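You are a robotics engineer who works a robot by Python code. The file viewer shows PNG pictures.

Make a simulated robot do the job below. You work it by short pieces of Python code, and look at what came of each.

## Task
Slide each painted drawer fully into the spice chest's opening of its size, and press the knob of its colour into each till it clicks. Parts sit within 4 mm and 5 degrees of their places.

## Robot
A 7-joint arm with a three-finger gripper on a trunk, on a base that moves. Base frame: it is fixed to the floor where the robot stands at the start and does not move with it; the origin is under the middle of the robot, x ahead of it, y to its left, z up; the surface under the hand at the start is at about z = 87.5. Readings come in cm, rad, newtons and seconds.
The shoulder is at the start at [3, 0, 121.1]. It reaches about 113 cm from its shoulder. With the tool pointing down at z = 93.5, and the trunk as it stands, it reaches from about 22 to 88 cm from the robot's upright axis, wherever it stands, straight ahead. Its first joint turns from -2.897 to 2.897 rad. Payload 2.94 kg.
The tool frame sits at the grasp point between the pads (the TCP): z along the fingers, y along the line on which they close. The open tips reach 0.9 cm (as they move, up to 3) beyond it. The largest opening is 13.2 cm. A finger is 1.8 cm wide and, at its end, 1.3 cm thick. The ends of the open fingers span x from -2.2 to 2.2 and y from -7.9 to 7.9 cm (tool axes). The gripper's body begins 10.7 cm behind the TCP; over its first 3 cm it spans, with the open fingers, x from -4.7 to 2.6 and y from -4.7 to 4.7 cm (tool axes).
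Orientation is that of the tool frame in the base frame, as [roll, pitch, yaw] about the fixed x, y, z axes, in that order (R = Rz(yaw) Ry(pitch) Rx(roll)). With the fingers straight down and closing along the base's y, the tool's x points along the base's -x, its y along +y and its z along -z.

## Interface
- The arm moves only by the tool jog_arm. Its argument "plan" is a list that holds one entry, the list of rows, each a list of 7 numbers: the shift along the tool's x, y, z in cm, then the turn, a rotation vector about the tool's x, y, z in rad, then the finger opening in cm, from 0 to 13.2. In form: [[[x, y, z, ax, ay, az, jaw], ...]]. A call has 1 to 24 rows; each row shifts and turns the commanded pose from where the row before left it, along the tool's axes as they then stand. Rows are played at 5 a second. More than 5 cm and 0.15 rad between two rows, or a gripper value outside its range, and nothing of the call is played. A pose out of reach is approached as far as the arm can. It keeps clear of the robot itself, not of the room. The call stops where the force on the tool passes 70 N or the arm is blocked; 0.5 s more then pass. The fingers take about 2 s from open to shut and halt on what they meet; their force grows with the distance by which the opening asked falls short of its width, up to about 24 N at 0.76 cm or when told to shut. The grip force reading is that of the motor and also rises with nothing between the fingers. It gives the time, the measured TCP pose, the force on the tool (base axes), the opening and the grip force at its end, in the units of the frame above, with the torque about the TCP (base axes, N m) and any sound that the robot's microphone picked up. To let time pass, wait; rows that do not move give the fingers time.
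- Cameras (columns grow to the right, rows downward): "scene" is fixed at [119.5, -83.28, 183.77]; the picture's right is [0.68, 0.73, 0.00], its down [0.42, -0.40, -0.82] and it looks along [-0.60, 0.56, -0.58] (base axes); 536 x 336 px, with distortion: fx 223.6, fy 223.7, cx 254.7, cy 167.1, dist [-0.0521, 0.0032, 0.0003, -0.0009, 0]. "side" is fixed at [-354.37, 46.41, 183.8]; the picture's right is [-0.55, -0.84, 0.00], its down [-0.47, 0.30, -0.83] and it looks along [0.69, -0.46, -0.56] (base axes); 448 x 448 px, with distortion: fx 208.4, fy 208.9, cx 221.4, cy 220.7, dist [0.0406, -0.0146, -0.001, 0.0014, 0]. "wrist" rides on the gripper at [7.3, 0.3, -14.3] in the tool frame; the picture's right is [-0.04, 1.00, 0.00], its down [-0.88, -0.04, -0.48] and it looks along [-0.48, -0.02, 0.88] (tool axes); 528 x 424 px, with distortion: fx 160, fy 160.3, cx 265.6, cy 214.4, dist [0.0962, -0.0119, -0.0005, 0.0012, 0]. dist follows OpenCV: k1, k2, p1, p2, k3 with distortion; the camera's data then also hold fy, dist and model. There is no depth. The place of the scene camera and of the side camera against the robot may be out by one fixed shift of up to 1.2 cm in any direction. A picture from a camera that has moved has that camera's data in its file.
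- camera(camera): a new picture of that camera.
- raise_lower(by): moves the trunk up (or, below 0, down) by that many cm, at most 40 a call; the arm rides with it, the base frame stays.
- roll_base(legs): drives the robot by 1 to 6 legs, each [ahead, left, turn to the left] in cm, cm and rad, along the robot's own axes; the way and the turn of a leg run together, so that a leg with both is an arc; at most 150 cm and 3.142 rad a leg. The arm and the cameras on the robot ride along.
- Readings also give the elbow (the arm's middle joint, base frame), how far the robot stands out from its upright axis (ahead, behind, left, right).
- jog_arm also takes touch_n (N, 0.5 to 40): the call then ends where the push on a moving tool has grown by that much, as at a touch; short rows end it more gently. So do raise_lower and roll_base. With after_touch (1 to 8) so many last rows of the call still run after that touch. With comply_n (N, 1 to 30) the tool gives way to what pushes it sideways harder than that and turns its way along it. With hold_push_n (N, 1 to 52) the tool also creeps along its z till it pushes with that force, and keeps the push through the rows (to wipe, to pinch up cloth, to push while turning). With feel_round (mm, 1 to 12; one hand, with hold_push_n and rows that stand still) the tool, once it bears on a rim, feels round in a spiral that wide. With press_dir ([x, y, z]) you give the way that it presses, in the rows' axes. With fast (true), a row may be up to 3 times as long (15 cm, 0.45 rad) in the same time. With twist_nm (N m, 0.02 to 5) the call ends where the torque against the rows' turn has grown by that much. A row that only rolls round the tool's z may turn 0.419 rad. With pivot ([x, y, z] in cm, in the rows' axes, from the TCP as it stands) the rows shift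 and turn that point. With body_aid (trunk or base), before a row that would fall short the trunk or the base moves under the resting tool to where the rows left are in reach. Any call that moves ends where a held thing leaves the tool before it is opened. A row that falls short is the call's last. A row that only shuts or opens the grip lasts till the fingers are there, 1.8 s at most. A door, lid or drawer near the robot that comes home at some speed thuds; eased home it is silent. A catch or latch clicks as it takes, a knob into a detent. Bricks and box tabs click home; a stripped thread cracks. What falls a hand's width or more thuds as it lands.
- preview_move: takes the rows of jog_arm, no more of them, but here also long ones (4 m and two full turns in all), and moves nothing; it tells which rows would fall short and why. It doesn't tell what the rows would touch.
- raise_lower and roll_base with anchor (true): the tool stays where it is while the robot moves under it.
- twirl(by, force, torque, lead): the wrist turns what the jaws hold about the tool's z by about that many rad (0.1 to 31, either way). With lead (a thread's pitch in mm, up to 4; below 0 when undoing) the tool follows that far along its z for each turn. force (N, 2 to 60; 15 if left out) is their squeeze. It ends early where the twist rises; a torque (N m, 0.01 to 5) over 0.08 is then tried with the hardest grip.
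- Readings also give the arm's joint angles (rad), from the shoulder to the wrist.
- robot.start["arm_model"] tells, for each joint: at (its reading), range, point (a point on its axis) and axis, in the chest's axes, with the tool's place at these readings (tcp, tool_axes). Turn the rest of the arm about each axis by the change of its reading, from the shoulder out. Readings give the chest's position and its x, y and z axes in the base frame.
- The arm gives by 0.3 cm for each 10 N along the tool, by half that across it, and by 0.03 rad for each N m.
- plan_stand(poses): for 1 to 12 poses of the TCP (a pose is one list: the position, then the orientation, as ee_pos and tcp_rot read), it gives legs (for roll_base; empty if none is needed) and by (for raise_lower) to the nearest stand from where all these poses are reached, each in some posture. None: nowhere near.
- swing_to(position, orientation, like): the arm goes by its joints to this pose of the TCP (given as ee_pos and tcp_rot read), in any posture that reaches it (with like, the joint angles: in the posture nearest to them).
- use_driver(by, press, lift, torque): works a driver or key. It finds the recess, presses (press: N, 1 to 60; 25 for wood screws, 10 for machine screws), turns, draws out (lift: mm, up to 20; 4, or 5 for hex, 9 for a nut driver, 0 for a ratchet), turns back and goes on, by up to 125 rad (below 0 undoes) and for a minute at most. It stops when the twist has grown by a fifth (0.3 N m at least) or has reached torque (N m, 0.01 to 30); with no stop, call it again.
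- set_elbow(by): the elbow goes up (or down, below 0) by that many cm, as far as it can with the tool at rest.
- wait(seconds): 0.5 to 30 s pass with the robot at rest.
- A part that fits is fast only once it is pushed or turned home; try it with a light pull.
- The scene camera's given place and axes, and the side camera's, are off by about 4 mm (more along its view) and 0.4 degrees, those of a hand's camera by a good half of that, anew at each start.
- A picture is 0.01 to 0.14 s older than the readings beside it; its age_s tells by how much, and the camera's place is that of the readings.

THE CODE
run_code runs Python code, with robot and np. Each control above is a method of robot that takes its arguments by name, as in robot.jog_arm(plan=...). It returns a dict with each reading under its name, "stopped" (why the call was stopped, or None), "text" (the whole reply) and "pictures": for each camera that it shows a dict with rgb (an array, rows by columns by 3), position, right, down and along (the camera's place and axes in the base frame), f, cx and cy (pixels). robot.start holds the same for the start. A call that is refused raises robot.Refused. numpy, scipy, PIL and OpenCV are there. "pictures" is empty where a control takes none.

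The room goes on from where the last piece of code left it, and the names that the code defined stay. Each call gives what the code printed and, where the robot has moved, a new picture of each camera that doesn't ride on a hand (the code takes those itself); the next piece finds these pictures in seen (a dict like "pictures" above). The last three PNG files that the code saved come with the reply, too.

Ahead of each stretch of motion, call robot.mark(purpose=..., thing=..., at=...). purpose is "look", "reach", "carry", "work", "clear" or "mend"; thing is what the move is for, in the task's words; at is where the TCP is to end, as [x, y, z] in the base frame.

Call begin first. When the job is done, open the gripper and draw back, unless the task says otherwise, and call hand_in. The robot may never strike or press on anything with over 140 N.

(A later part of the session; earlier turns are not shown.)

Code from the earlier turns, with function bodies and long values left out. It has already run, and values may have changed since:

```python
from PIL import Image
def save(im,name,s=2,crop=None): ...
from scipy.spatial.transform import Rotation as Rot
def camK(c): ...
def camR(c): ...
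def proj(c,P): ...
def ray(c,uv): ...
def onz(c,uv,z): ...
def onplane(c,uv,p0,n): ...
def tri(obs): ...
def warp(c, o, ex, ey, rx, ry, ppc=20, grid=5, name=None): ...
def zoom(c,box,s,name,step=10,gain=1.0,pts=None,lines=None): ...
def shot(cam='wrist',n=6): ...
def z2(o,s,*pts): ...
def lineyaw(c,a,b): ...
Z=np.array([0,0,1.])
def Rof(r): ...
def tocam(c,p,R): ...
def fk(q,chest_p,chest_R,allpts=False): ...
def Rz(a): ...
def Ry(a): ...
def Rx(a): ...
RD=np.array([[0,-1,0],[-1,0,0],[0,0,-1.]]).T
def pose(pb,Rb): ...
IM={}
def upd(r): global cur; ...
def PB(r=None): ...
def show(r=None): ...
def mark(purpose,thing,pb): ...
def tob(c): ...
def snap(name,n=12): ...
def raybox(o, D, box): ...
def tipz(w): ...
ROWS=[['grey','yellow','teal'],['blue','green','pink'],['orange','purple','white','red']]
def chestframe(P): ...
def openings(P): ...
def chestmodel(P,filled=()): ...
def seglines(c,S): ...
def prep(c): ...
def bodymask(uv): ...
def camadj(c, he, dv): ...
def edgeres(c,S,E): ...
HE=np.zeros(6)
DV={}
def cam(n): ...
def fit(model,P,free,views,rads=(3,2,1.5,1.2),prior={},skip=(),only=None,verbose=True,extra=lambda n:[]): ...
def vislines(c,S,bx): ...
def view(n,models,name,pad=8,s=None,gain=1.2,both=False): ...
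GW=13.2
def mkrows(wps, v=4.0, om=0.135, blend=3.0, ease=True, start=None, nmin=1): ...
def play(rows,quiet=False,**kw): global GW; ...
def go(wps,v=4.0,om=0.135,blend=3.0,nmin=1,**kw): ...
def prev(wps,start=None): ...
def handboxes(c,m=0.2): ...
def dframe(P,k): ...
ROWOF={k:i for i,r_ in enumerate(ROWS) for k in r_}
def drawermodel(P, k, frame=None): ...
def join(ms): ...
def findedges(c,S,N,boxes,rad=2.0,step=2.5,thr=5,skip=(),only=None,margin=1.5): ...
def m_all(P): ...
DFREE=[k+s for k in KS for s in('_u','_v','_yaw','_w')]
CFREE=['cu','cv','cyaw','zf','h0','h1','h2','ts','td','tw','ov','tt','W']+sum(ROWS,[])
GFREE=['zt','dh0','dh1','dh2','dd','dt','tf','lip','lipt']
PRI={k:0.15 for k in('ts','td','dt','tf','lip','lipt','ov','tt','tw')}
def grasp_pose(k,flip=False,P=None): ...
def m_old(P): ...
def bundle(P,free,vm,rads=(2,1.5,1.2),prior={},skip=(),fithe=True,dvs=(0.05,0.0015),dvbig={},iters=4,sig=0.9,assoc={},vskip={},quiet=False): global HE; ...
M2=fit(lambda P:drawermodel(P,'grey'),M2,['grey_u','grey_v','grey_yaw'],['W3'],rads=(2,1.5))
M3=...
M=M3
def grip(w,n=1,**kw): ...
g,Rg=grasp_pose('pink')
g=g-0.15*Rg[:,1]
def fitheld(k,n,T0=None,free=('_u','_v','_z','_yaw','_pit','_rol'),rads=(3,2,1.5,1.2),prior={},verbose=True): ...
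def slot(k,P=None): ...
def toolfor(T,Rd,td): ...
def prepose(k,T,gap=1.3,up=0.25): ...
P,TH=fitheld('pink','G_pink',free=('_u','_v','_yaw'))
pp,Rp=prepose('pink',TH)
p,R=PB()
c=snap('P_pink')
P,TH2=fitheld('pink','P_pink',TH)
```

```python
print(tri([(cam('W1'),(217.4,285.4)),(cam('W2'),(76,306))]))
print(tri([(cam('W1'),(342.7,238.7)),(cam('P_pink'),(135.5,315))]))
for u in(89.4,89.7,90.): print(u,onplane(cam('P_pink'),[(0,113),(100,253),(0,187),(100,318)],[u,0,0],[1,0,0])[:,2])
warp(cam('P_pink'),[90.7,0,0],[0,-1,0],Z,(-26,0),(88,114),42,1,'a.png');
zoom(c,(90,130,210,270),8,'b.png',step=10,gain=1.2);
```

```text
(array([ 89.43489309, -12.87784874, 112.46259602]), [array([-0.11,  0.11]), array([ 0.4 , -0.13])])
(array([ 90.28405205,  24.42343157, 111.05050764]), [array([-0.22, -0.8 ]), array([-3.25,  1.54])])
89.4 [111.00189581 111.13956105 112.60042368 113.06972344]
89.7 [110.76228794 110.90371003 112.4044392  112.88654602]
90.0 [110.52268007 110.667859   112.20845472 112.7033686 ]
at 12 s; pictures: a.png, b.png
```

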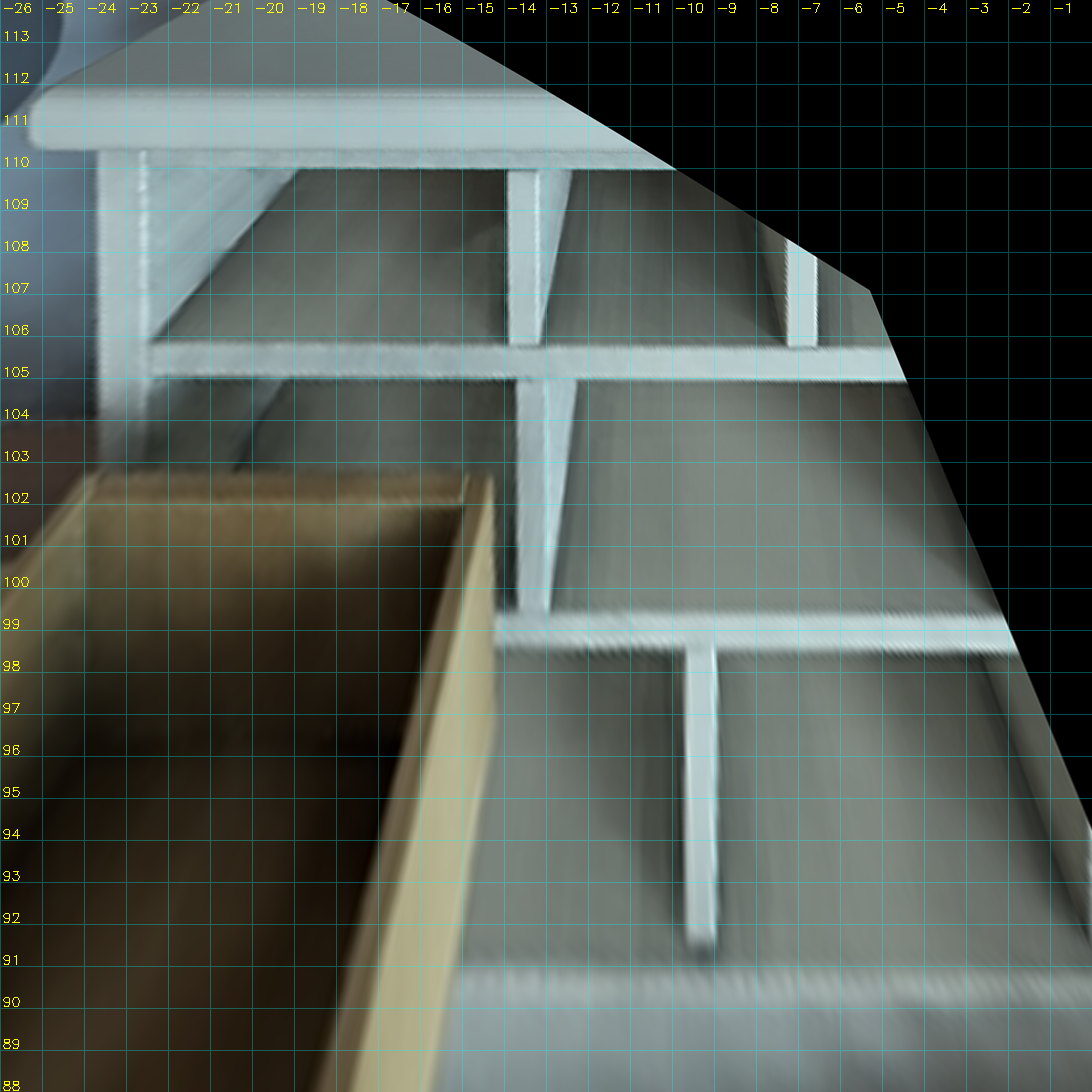

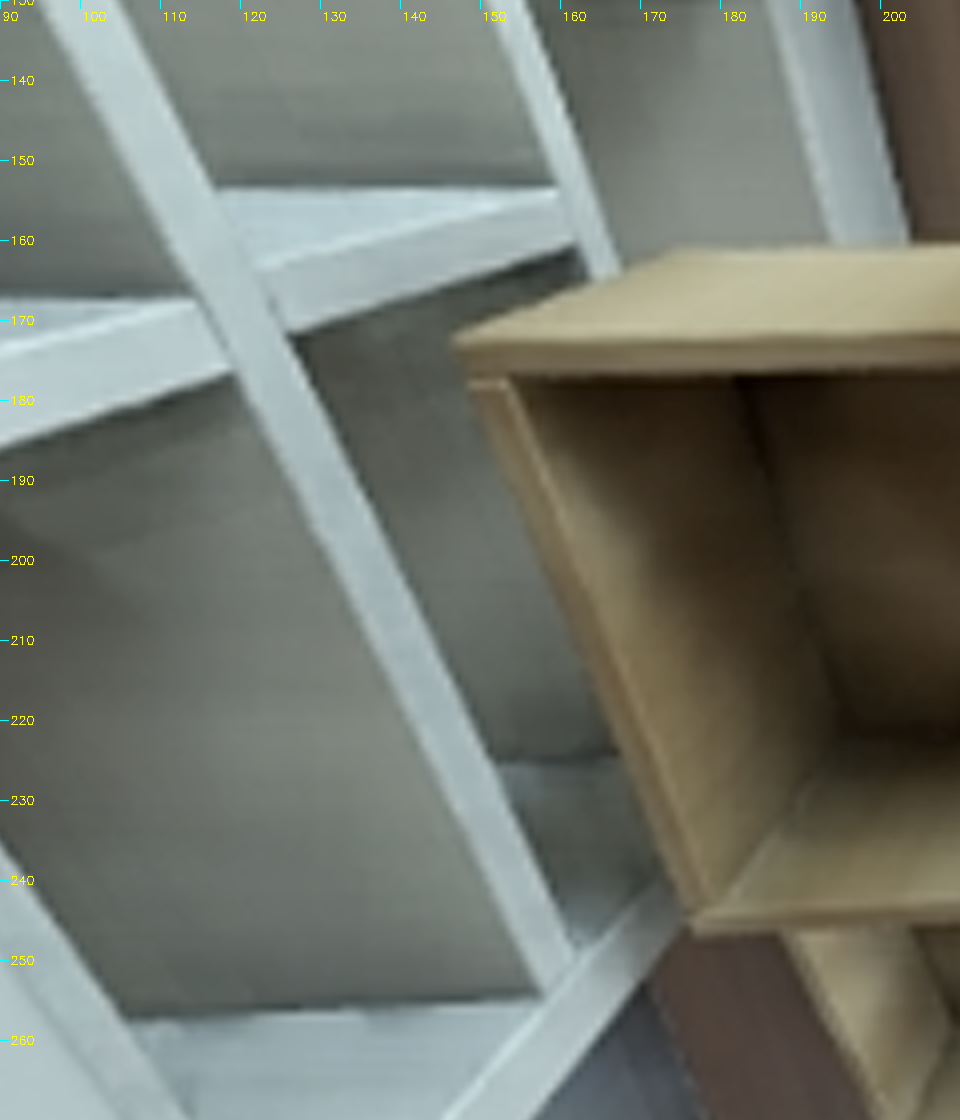

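```python
def openings(P):
    out={}; z=P['zf']
    for i,row in enumerate(ROWS):
        v=P['tw']
        for k in row:
            w=P[k] if k!=row[-1] else P['W']-P['tw']-v
            out[k]=(v,v+w,z,z+P['h%d'%i]); v+=w+P['td']
        z+=P['h%d'%i]+P['ts']
    return out
def chestmodel(P):
    R,t=chestframe(P); op=openings(P); S=[]; N=[]
    def add(n,a,b): S.append([a,b]); N.append(n)
    for k,(v0,v1,z0,z1) in op.items():
        if ROWOF[k]>0: add(k+'_b',[0,v0,z0],[0,v1,z0])
        add(k+'_t',[0,v0,z1],[0,v1,z1]); add(k+'_r',[0,v0,z0],[0,v0,z1]); add(k+'_l',[0,v1,z0+0.3*(z1-z0)],[0,v1,z1])
    zt=op['red'][3]; W=P['W']; d=12
    add('side_r',[0,0,P['zf']],[0,0,zt]); add('side_l',[0,W,P['zf']],[0,W,zt])
    add('pl_b',[-P['po'],0,P['zt']],[-P['po'],W,P['zt']])
    bx=[(R,t,[-1.1,-1.1,zt+0.75],[d,W+1.1,112.5]),(R,t,[0,0,P['zt']],[d,W,zt+1])]
    return np.array(S,float)@R.T+t,N,bx
def heldP(P,k,tag):
    Q=dict(P); Q.update({k+s:P[tag+s] for s in('_u','_v','_z','_yaw','_pit','_rol')}); return Q
def setheld(Pf,k,tag): M.update({tag+s:Pf[k+s] for s in('_u','_v','_z','_yaw','_pit','_rol')}); return [tag+s for s in('_u','_v','_z','_yaw','_pit','_rol')]
HF=setheld(P,'pink','Ppink')
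def m_Ppink(P): return join([chestmodel(P),drawermodel(heldP(P,'pink','Ppink'),'pink')]+[drawermodel(P,k) for k in('white','red','orange')])
def m_G(P): return join([drawermodel(P,k) for k in('yellow','grey')]+[(np.zeros((0,2,3)),[],drawermodel(P,'pink')[2])])
M.update(h2=4.2,tw=1.1,cv=-12.7,W=36.4,po=0.8)
CFREE=['cu','cv','cyaw','zf','h0','h1','h2','ts','td','tw','W','po','grey','yellow','blue','green','orange','purple','white']
VM={'W0':m_old,'W1':m_old,'W2':m_old,'W3':m_all,'G_pink':m_G,'P_pink':m_Ppink}
P0F=['pink0_u','pink0_v','pink0_yaw']
M=bundle(M,DFREE+CFREE+GFREE+P0F+HF,VM,rads=(2.5,2,1.5,1.2),prior=PRI,skip=('side_r','pink_l','red_l','teal_l','pl_b'),dvbig={'W0':(0.3,0.003)})
print({k:np.round([o[1]-o[0],M[k+'_w']],2) for k,o in openings(M).items()})
zoom(c,(0,0,340,330),3.8,'a.png',step=20,gain=1.1,lines=vislines(cam('P_pink'),*m_Ppink(M)[::2]));
def relslot(k,Rd,td,P=None):
    P=P or M; Rs,ts=slot(k,P); w=P[k+'_w']/2; h=P['dh%d'%ROWOF[k]]; o=openings(P)[k]
    C=(np.array([[P['dd'],s*w,z] for z in(0,h) for s in(-1,1)]+[[0,0,0]])@Rd.T+td-ts)@Rs
    print('rear gap %.2f  side clear R %.2f L %.2f  below %.2f/%.2f above %.2f/%.2f  front off v %.2f z %.2f'%(-C[:4,0].mean(),C[[0,2],1].min()+(o[1]-o[0])/2,(o[1]-o[0])/2-C[[1,3],1].max(),C[0,2],C[1,2],o[3]-o[2]-C[2,2],o[3]-o[2]-C[3,2],C[4,1],C[4,2]),'ypr',np.round(Rot.from_matrix(Rs.T@Rd).as_euler('ZYX',degrees=True),2))
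relslot('pink',*dframe(heldP(M,'pink','Ppink'),'pink'))
```

```text
pink_u=61.82(0.05) pink_v=1.12(0.06) pink_yaw=-2.33(0.22) pink_w=8.53(0.03) white_u=57.35(0.05) white_v=14.78(0.06) white_yaw=-17.03(0.24) white_w=5.49(0.03) red_u=57.26(0.06) red_v=26.05(0.06) red_yaw=-6.70(0.31) red_w=8.27(0.04) orange_u=67.12(0.07) orange_v=35.52(0.08) orange_yaw=173.75(0.39) orange_w=6.86(0.04) yellow_u=66.09(0.06) yellow_v=-6.52(0.05) yellow_yaw=-110.80(0.16) yellow_w=8.34(0.02) grey_u=78.51(0.08) grey_v=-13.14(0.07) grey_yaw=82.15(0.17) grey_w=10.49(0.07) purple_u=72.77(0.10) purple_v=-25.31(0.10) purple_yaw=10.07(0.38) purple_w=9.30(0.06) teal_u=87.84(0.11) teal_v=-25.90(0.11) teal_yaw=-2.97(0.36) teal_w=12.44(0.06) green_u=84.70(0.12) green_v=51.36(0.12) green_yaw=0.59(0.47) green_w=10.41(0.08) blue_u=84.40(0.09) blue_v=32.73(0.09) blue_yaw=7.17(0.42) blue_w=12.49(0.08) cu=90.74(0.09) cv=-12.58(0.17) cyaw=-0.09(0.14) zf=91.24(2.12) h0=7.19(2.12) h1=5.61(0.02) h2=4.21(0.06) ts=0.81(0.01) td=0.76(0.01) tw=1.10(0.15) W=36.41(0.17) po=0.80(3.00) grey=10.81(0.07) yellow=8.90(0.06) blue=12.88(0.13) green=10.84(0.12) orange=7.28(0.12) purple=9.99(0.12) white=5.91(0.03) zt=87.46(0.23) dh0=6.53(0.03) dh1=5.10(0.04) dh2=3.66(0.05) dd=11.09(0.02) dt=0.40(0.01) tf=0.93(0.01) lip=0.05(0.02) lipt=0.35(0.02) pink0_u=56.47(0.05) pink0_v=2.51(0.06) pink0_yaw=-3.39(0.36) Ppink_u=78.08(0.09) Ppink_v=18.03(0.07) Ppink_z=99.78(0.27) Ppink_yaw=0.15(0.24) Ppink_pit=0.43(0.76) Ppink_rol=-0.82(0.23)
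HE [ 0.3262 -0.1361  0.0049 -0.002  -0.0022 -0.0011] [0.0557 0.0612 0.2183 0.0011 0.0011 0.0022]
W0 1016 med 0.15 [ 0.04 -0.18  0.02] [ 1.3 -0.9 -1.3]
W1 1105 med 0.15 [-0.02 -0.01  0.02] [ 0.   0.6 -0.8]
W2 1263 med 0.15 [ 0.    0.04 -0.01] [ 0.1 -0.1  2.1]
W3 1212 med 0.20 [ 0.05  0.01 -0.  ] [ 1.5 -0.4  0.7]
G_pink 501 med 0.17 [-0.06 -0.03  0.05] [-0.9  0.2 -2.1]
P_pink 1106 med 0.13 [ 0.03  0.   -0.05] [0.3 0.4 0.7]
{'grey': array([10.81, 10.49]), 'yellow': array([8.9 , 8.34]), 'teal': array([12.98, 12.44]), 'blue': array([12.88, 12.49]), 'green': array([10.84, 10.41]), 'pink': array([8.97, 8.53]), 'orange': array([7.28, 6.86]), 'purple': array([9.99, 9.3 ]), 'white': array([5.91, 5.49]), 'red': array([8.75, 8.27])}
rear gap 1.60  side clear R 0.04 L 0.33  below 0.52/0.40 above -0.01/0.11  front off v -0.23 z 0.54 ypr [ 0.24  0.43 -0.82]
at 12 s; pictures: a.png
```

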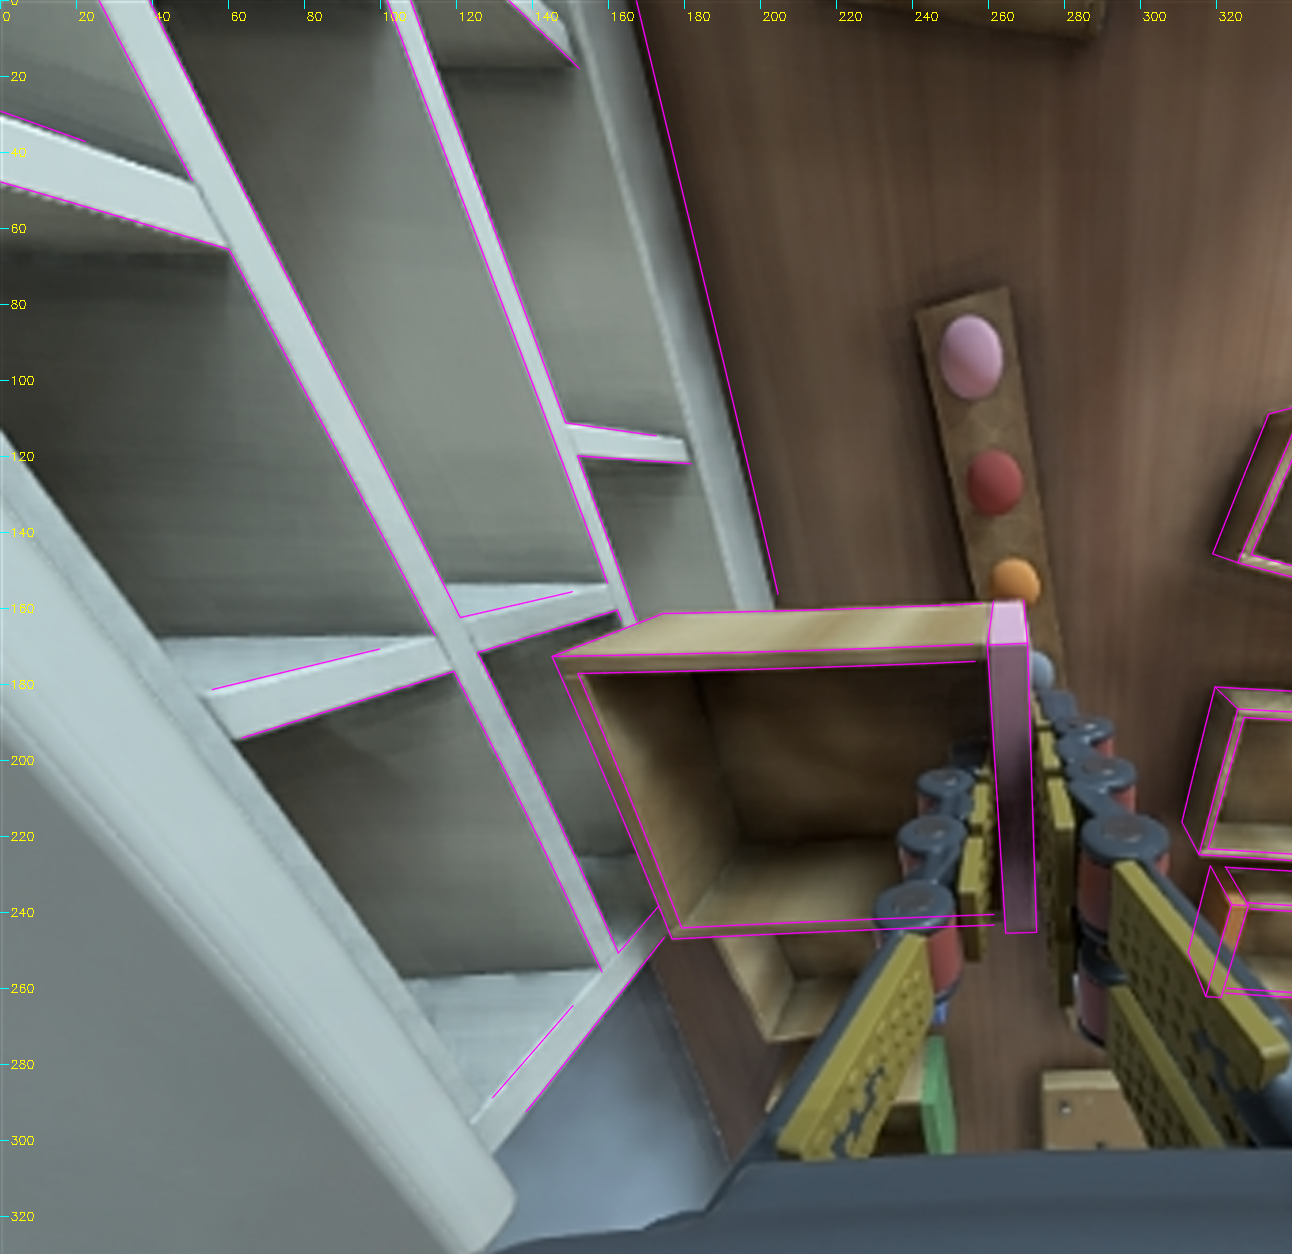

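```python
def linrows(pts,R0=None,w=None):
    # pts: list of (p,R) exact waypoints, one per row
    p,R=PB(); rows=[]
    for q in pts:
        Rq=q[1] if q[1] is not None else R
        rows.append([float(x) for x in np.r_[R.T@(q[0]-p),Rot.from_matrix(R.T@Rq).as_rotvec(),GW if len(q)<3 else q[2]]]); p,R=q[0],Rq
    return rows
def insert(k,Rd,td,depth,up=0.27,rollgain=0.6,touch=5,pitgain=0.5):
    # Rd,td: drawer pose as seen now (same picture as the chest); relative move from here
    p,R=PB(); T=(R.T@Rd,R.T@(td-p)); Rs,ts=slot(k)
    y,pi,ro=Rot.from_matrix(Rs.T@Rd).as_euler('ZYX',degrees=True)
    Rt=Rs@Ry(pi*(1-pitgain))@Rx(ro*(1-rollgain)); h=M['dh%d'%ROWOF[k]]
    rear=np.array([M['dd'],0,h/2]); x0=((td+Rd@rear-ts)@Rs)[0]
    def at(x): return toolfor(T,Rt,ts+Rs@np.array([x,0,up+h/2])-Rt@rear)
    xs=[min(x0+0.4,-0.9),-0.55,-0.25,0.0,0.25,0.55]; 
    while xs[-1]<depth-1e-6: xs.append(min(xs[-1]+0.9,depth))
    rows=linrows([at(x) for x in xs]); print('end tcp',np.round(at(depth)[0],2))
    mark('carry',k+' drawer',at(depth)[0])
    return play(rows,touch_n=touch),T
M['zf']=91.24; M['h0']=7.19
Rd,td=dframe(heldP(M,'pink','Ppink'),'pink'); td=td-[0,0,0.05]
r,TH=insert('pink',Rd,td,5.2)
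c=snap('I_pink'); P,TH2=fitheld('pink','I_pink',TH); relslot('pink',*dframe(P,'pink'))
zoom(c,(0,0,340,330),3.5,'a.png',step=20,gain=1.1);
```

```text
end tcp [ 85.5   18.18 105.2 ]
t 15.9 p [ 85.49  18.18 105.39] x [-0.003 -1.    -0.004] z [-0.002  0.004 -1.   ] F [-1.2 -2.9 -0.8] T [-0.13  0.07 -0.13] w 1.0 24.0 q [-0.548, 0.518, 0.328, 1.321, 0.003, 0.969, -1.442] stop None
    ["joints allow a turn about the tool's z of: [4.363, -1.571]"]
{'pink_u': 84.9, 'pink_v': 18.1, 'pink_z': 99.65, 'pink_yaw': 0.01, 'pink_pit': 1.59, 'pink_rol': -0.45} {'I_pink': (157, 0.22)}
rear gap -5.26  side clear R 0.09 L 0.31  below 0.14/0.07 above 0.37/0.44  front off v -0.15 z 0.41 ypr [ 0.1   1.59 -0.45]
at 16 s; pictures: scene, side, a.png
```

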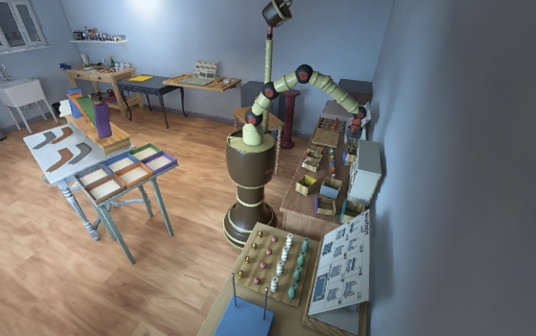

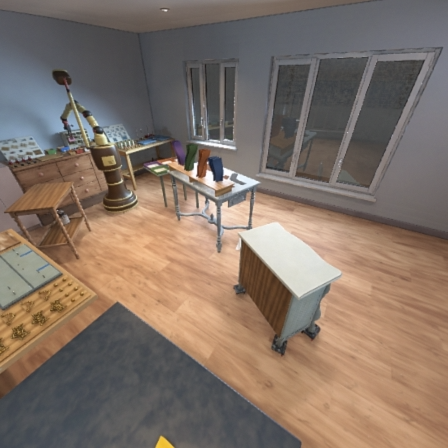

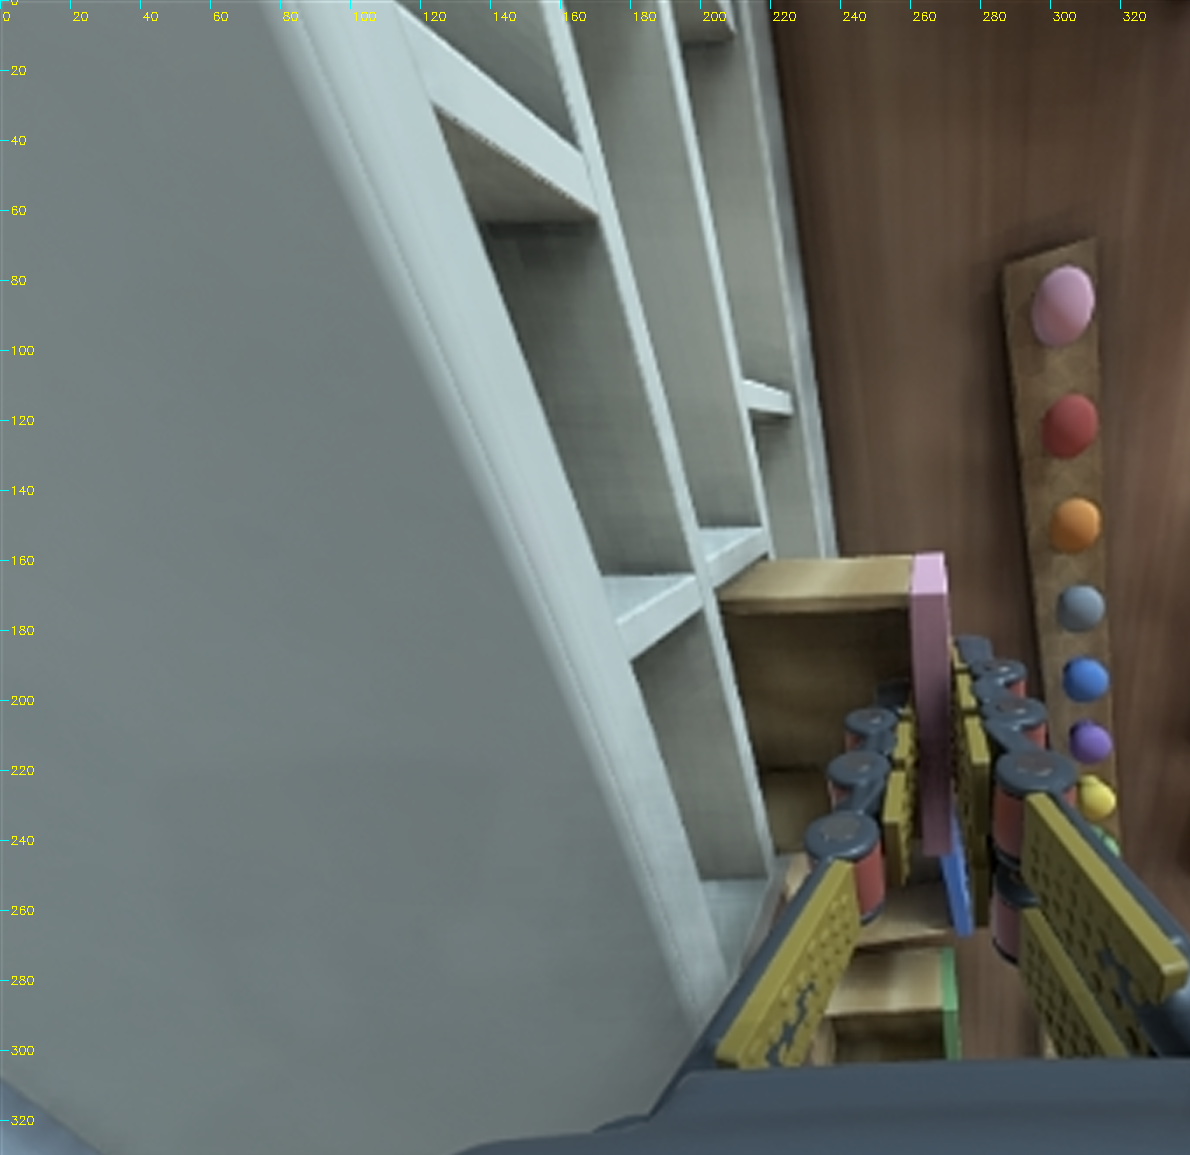

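```python
def pushR(tilt,flip=False): return Rz(M['cyaw'])@Ry(-tilt)@(Rz(180)@RD if flip else RD)
def tipoff(R,flip=False): return R@np.array([0,1.35 if flip else -1.1,3.1])
def release_hop(k,ufront,tilt,flip=False,wopen=2.4,up=3.7):
    Rs,ts=slot(k); h=M['dh%d'%ROWOF[k]]+M['lipt']; p,R=PB()
    Rp=pushR(tilt,flip); e=tipoff(Rp,flip); zc=ts[2]+[4.0,3.0,1.9][ROWOF[k]]
    mark('work',k+' drawer',np.array([ts[0],ts[1],zc])-e)
    grip(wopen,quiet=True)
    a=np.array([ufront-1.2,ts[1],ts[2]+h+1.0])-e; b=np.array([ufront-1.2,ts[1],zc])-e
    go([(p+[0,0,up],R,wopen),(a,pushR(tilt*0.75,flip),0.5),(b,Rp,0.)],v=2.6,blend=1.0)
def push_home(k,flip=False,touch=6,over=0.7):
    Rs,ts=slot(k); p,R=PB(); x0=(p+tipoff(R,flip))[0]-ts[0]
    xs=list(np.linspace(x0,-0.55,int(np.ceil((-0.55-x0)/1.0))+1)[1:])+list(np.arange(-0.35,over,0.13))
    rows=linrows([(p+Rs@np.array([x-x0,0,0]),None) for x in xs])
    r=play(rows,touch_n=touch); p,R=PB(); print('tip vs face',np.round(p+tipoff(R,flip)-ts,2)); return r
release_hop('pink',84.9,35)
c=snap('H_pink'); zoom(c,(60,60,400,330),3.5,'a.png',step=20,gain=1.1);
```

```text
t 18.9 p [ 81.16  18.28 103.95] x [-0.    -1.    -0.004] z [ 0.576  0.003 -0.818] F [ 0.2 -0.4 -1.1] T [-0.    0.01 -0.04] w 0.0 19.6 q [-0.597, -0.091, 0.949, 1.573, -0.778, 0.14, -0.649] stop None
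    ["joints allow a turn about the tool's z of: [4.189, -3.84]"]
at 19 s; pictures: scene, side, a.png
```

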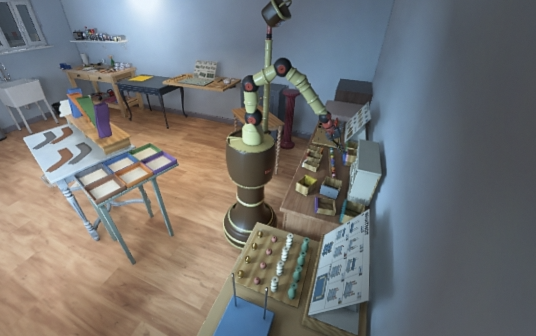

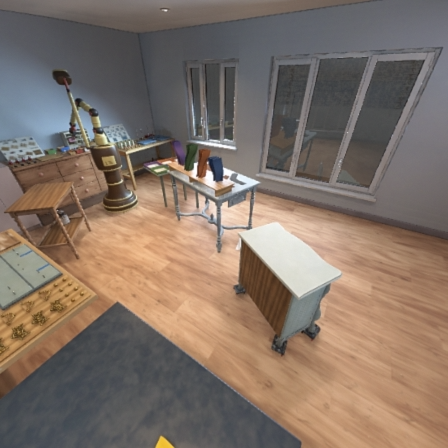

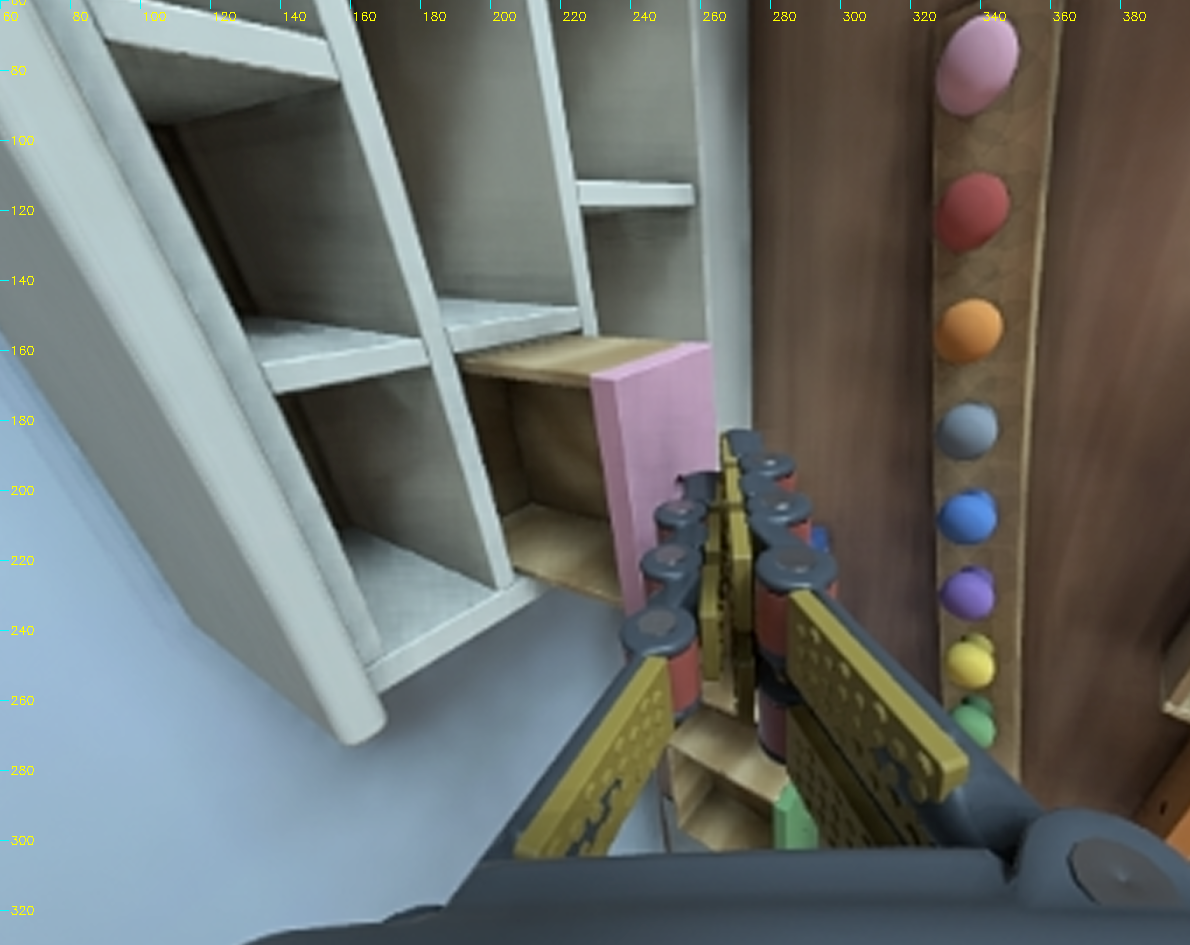

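```python
push_home('pink')
c=snap('F_pink'); zoom(c,(100,60,400,330),3.8,'a.png',step=20,gain=1.1);
```

```text
t 23.8 p [ 88.66  17.92 103.99] x [-0.    -1.    -0.005] z [ 0.573  0.004 -0.82 ] F [-0.9  0.7  0.1] T [-0.    0.04 -0.02] w 0.0 19.9 q [-0.574, 0.202, 0.667, 1.538, -0.609, 0.148, -0.838] stop None
    ["joints allow a turn about the tool's z of: [4.189, -2.793]"]
tip vs face [ 0.55 -0.31  2.84]
at 24 s; pictures: scene, side, a.png
```

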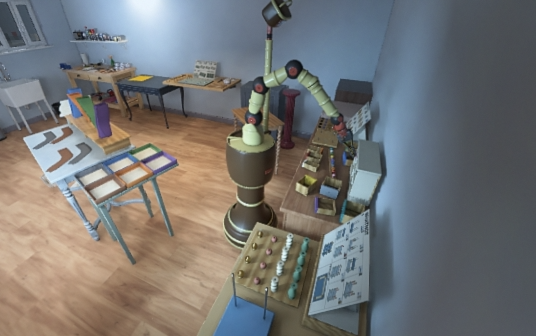

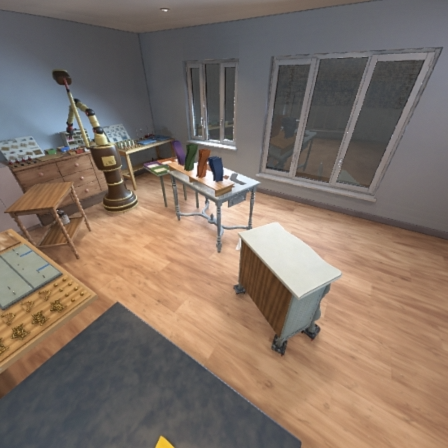

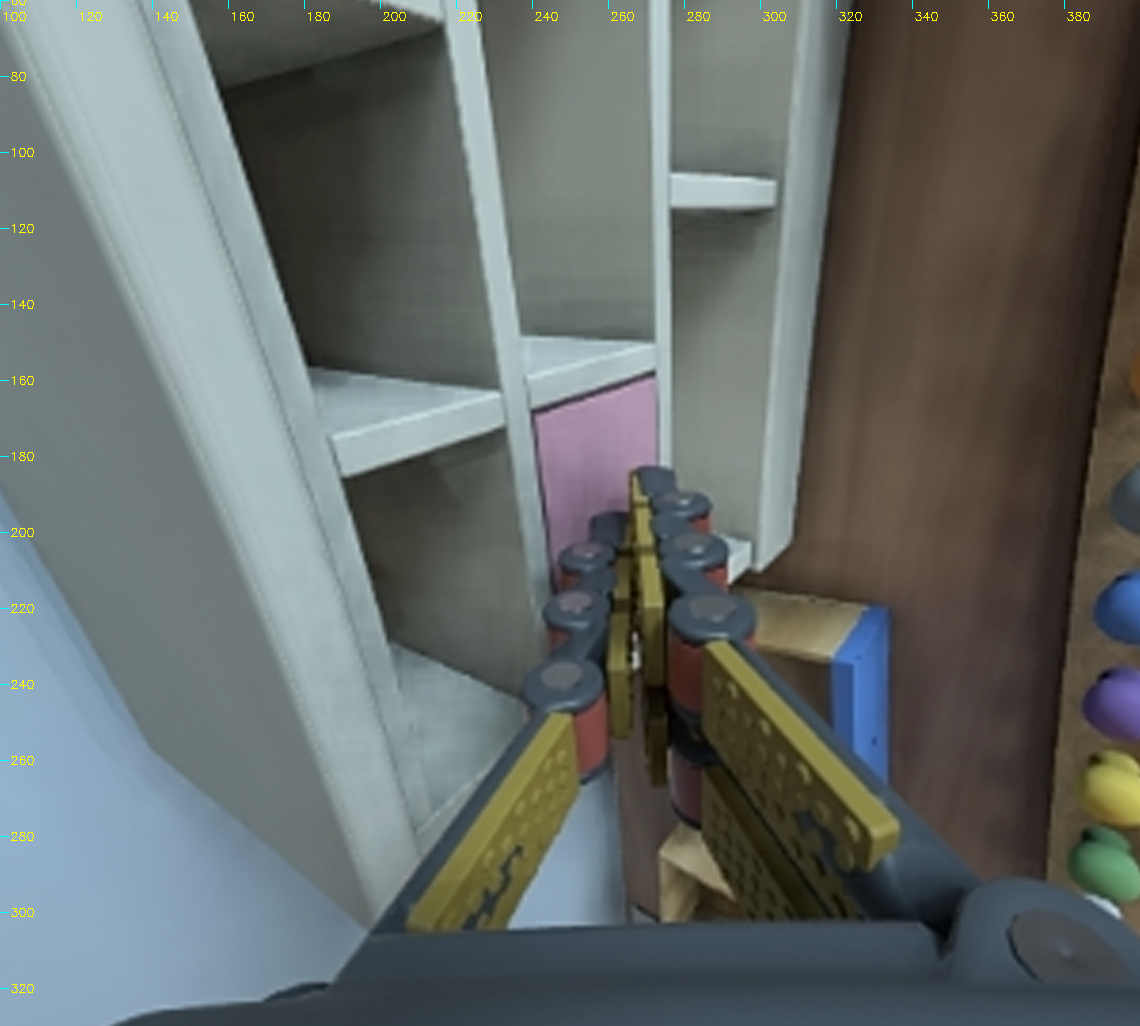

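```python
def faceimg(n,name,rv=(-26,14),rz=(88,113),ppc=30,u=None,grid=0):
    Rs,t=chestframe(M); return warp(cam(n),np.array([M['cu'] if u is None else u,M['cv'],0])-Rs[:,1]*M['cv'],-Rs[:,1],Z,rv,rz,ppc,grid,name)
a=faceimg('F_pink',None,(-24,-11),(96,108),45)
p,R=PB()
play(linrows([(p+[x,0,0],None) for x in np.arange(0.1,0.95,0.1)]),touch_n=4)
p,R=PB(); print(p+tipoff(R)-slot('pink')[1])
c=snap('F_pink2'); b=faceimg('F_pink2',None,(-24,-11),(96,108),45)
Image.fromarray(np.hstack([a,b])).save('a.png')
```

```text
t 25.0 p [ 88.68  17.93 104.01] x [-0.    -1.    -0.005] z [ 0.573  0.004 -0.82 ] F [-2.9  0.2  0.9] T [-0.    0.02  0.01] w 0.0 19.5 q [-0.574, 0.208, 0.66, 1.539, -0.604, 0.15, -0.845] stop stopped in row 4: the force on the tool changed by as much as was asked; the commanded pose now lies on the row's line, as far along as the tool got
    ["joints allow a turn about the tool's z of: [4.189, -2.793]", "stopped in row 4: the force on the tool changed by as much as was asked; the commanded pose now lies on the row's line, as far along as the tool got"]
[ 0.56560938 -0.30372354  2.8627528 ]
at 25 s; pictures: scene, side, a.png
```

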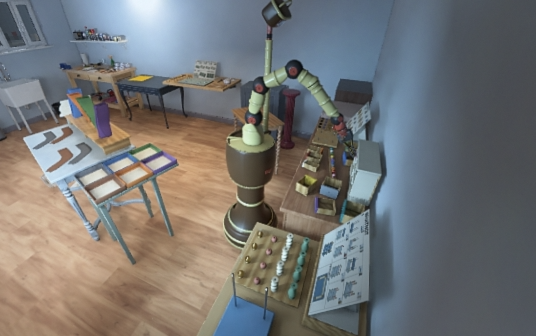

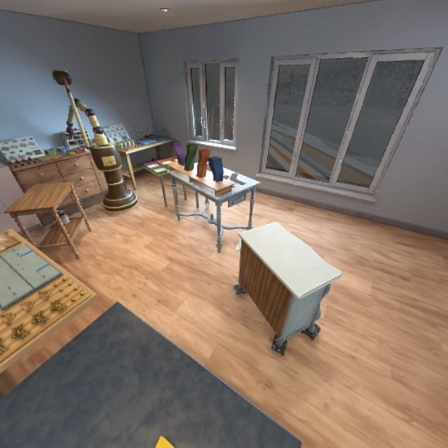

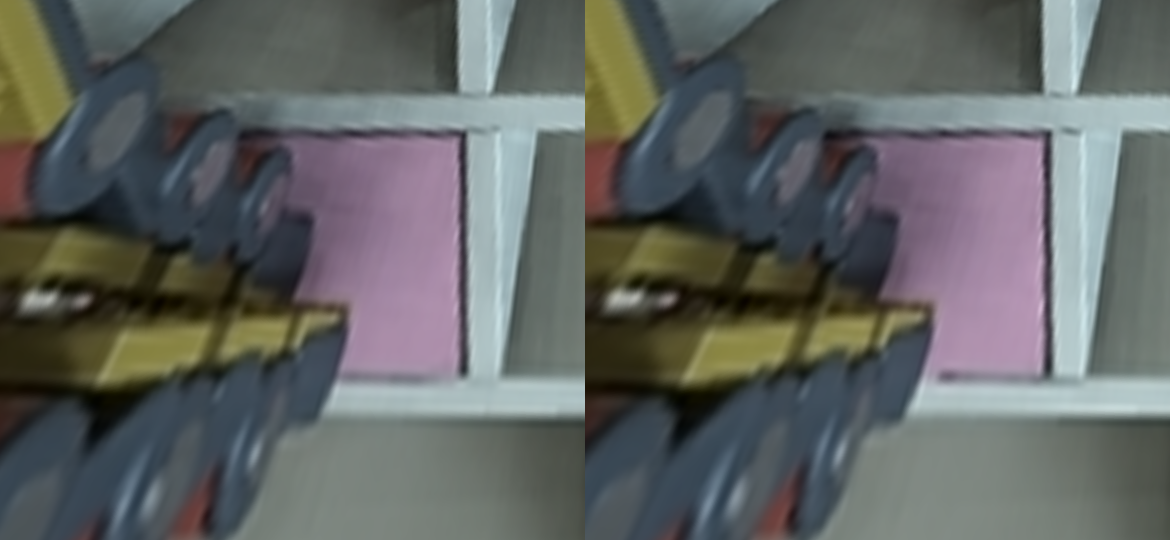

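```python
def m_ch(P): return chestmodel(P)
def m_Hpink(P):
    m=chestmodel(P); Rs,ts=slot('pink',P); return m[0],m[1],m[2]+[(Rs,ts,[-6.5,-4.5,-1],[0,4.5,5.6])]
def m_Fpink(P):
    return join([chestmodel(P),drawermodel(P,'blue')])
VM.update({'H_pink':m_Hpink,'F_pink':m_Fpink,'I_pink':m_Hpink})
M.update(tw=1.2,cv=-12.7,W=36.5)
PRI.update(tw=0.02,td=0.02,ts=0.02,h0=0.05,zf=0.3,po=0.3); M.update(td=0.8,ts=0.8,h0=7.2)
M=bundle(M,DFREE+CFREE+GFREE+P0F+HF,VM,rads=(2.5,2,1.5,1.2),prior=PRI,skip=('side_r','teal_l','pl_b'),dvbig={'W0':(0.3,0.003)},vskip={n:('pink_l','red_l') for n in('W0','W1','W2','W3')}|{'F_pink':('pink_',)})
print({k:np.round([o[1]-o[0],M[k+'_w']],2) for k,o in openings(M).items()})
relslot('pink',*dframe(heldP(M,'pink','Ppink'),'pink'))
a=zoom(IM['H_pink'],(60,0,300,300),3.6,None,step=20,gain=1.1,lines=vislines(cam('H_pink'),*m_Hpink(M)[::2]));
Image.fromarray(a).save('a.png')
zoom(IM['G_pink'],(115,215,215,325),9,'b.png',gain=1.3);
```

```text
pink_u=61.83(0.05) pink_v=1.13(0.06) pink_yaw=-2.45(0.20) pink_w=8.53(0.03) white_u=57.39(0.05) white_v=14.81(0.05) white_yaw=-17.15(0.22) white_w=5.50(0.03) red_u=57.33(0.05) red_v=26.09(0.06) red_yaw=-6.82(0.29) red_w=8.28(0.04) orange_u=67.21(0.05) orange_v=35.55(0.07) orange_yaw=173.64(0.39) orange_w=6.87(0.04) yellow_u=66.09(0.05) yellow_v=-6.53(0.05) yellow_yaw=-110.93(0.12) yellow_w=8.35(0.02) grey_u=78.50(0.07) grey_v=-13.18(0.06) grey_yaw=82.01(0.14) grey_w=10.50(0.07) purple_u=72.74(0.08) purple_v=-25.36(0.10) purple_yaw=9.94(0.37) purple_w=9.31(0.06) teal_u=87.81(0.09) teal_v=-25.96(0.10) teal_yaw=-3.08(0.34) teal_w=12.46(0.06) green_u=84.86(0.09) green_v=51.38(0.10) green_yaw=0.48(0.46) green_w=10.43(0.08) blue_u=84.50(0.07) blue_v=32.72(0.07) blue_yaw=7.03(0.41) blue_w=12.53(0.08) cu=90.77(0.07) cv=-12.76(0.08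) cyaw=-0.20(0.10) zf=91.47(0.09) h0=7.21(0.05) h1=5.61(0.02) h2=4.23(0.01) ts=0.80(0.01) td=0.75(0.01) tw=1.20(0.02) W=36.56(0.07) po=0.80(0.30) grey=10.85(0.06) yellow=8.90(0.04) blue=12.86(0.05) green=10.90(0.04) orange=7.30(0.12) purple=10.06(0.12) white=5.88(0.02) zt=87.70(0.09) dh0=6.54(0.03) dh1=5.10(0.04) dh2=3.66(0.05) dd=11.10(0.02) dt=0.41(0.01) tf=0.93(0.01) lip=0.05(0.02) lipt=0.35(0.02) pink0_u=56.48(0.05) pink0_v=2.52(0.06) pink0_yaw=-3.51(0.35) Ppink_u=78.16(0.08) Ppink_v=18.02(0.06) Ppink_z=100.02(0.18) Ppink_yaw=0.06(0.22) Ppink_pit=0.42(0.74) Ppink_rol=-0.83(0.23)
HE [ 0.3097 -0.1333 -0.2914 -0.0023 -0.0021  0.0011] [0.0519 0.0503 0.0733 0.001  0.001  0.0014]
W0 1016 med 0.15 [ 0.02 -0.14  0.02] [ 1.2 -1.  -1.2]
W1 1088 med 0.15 [-0.01  0.    0.02] [ 0.1  0.2 -0.7]
W2 1257 med 0.16 [ 0.01  0.04 -0.02] [-0.1 -0.2  2.1]
W3 1216 med 0.20 [ 0.05  0.01 -0.01] [ 1.3 -0.5  0.5]
G_pink 506 med 0.16 [-0.06 -0.05  0.03] [-0.8  0.4 -2.2]
P_pink 1112 med 0.13 [ 0.1  -0.03 -0.08] [0.2 0.4 1. ]
H_pink 518 med 0.09 [-0.08 -0.01  0.08] [-0.4 -0.3 -0.5]
F_pink 433 med 0.11 [ 0.03  0.02 -0.04] [ 0.1 -0.4  0.1]
I_pink 322 med 0.19 [-0.04  0.02  0.02] [ 0.2  0.4 -0.4]
{'grey': array([10.85, 10.5 ]), 'yellow': array([8.9 , 8.35]), 'teal': array([12.9 , 12.46]), 'blue': array([12.86, 12.53]), 'green': array([10.9 , 10.43]), 'pink': array([8.88, 8.53]), 'orange': array([7.3 , 6.87]), 'purple': array([10.06,  9.31]), 'white': array([5.88, 5.5 ]), 'red': array([8.66, 8.28])}
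rear gap 1.60  side clear R 0.05 L 0.23  below 0.52/0.39 above -0.01/0.12  front off v -0.18 z 0.54 ypr [ 0.25  0.42 -0.83]
at 25 s; pictures: a.png, b.png
```

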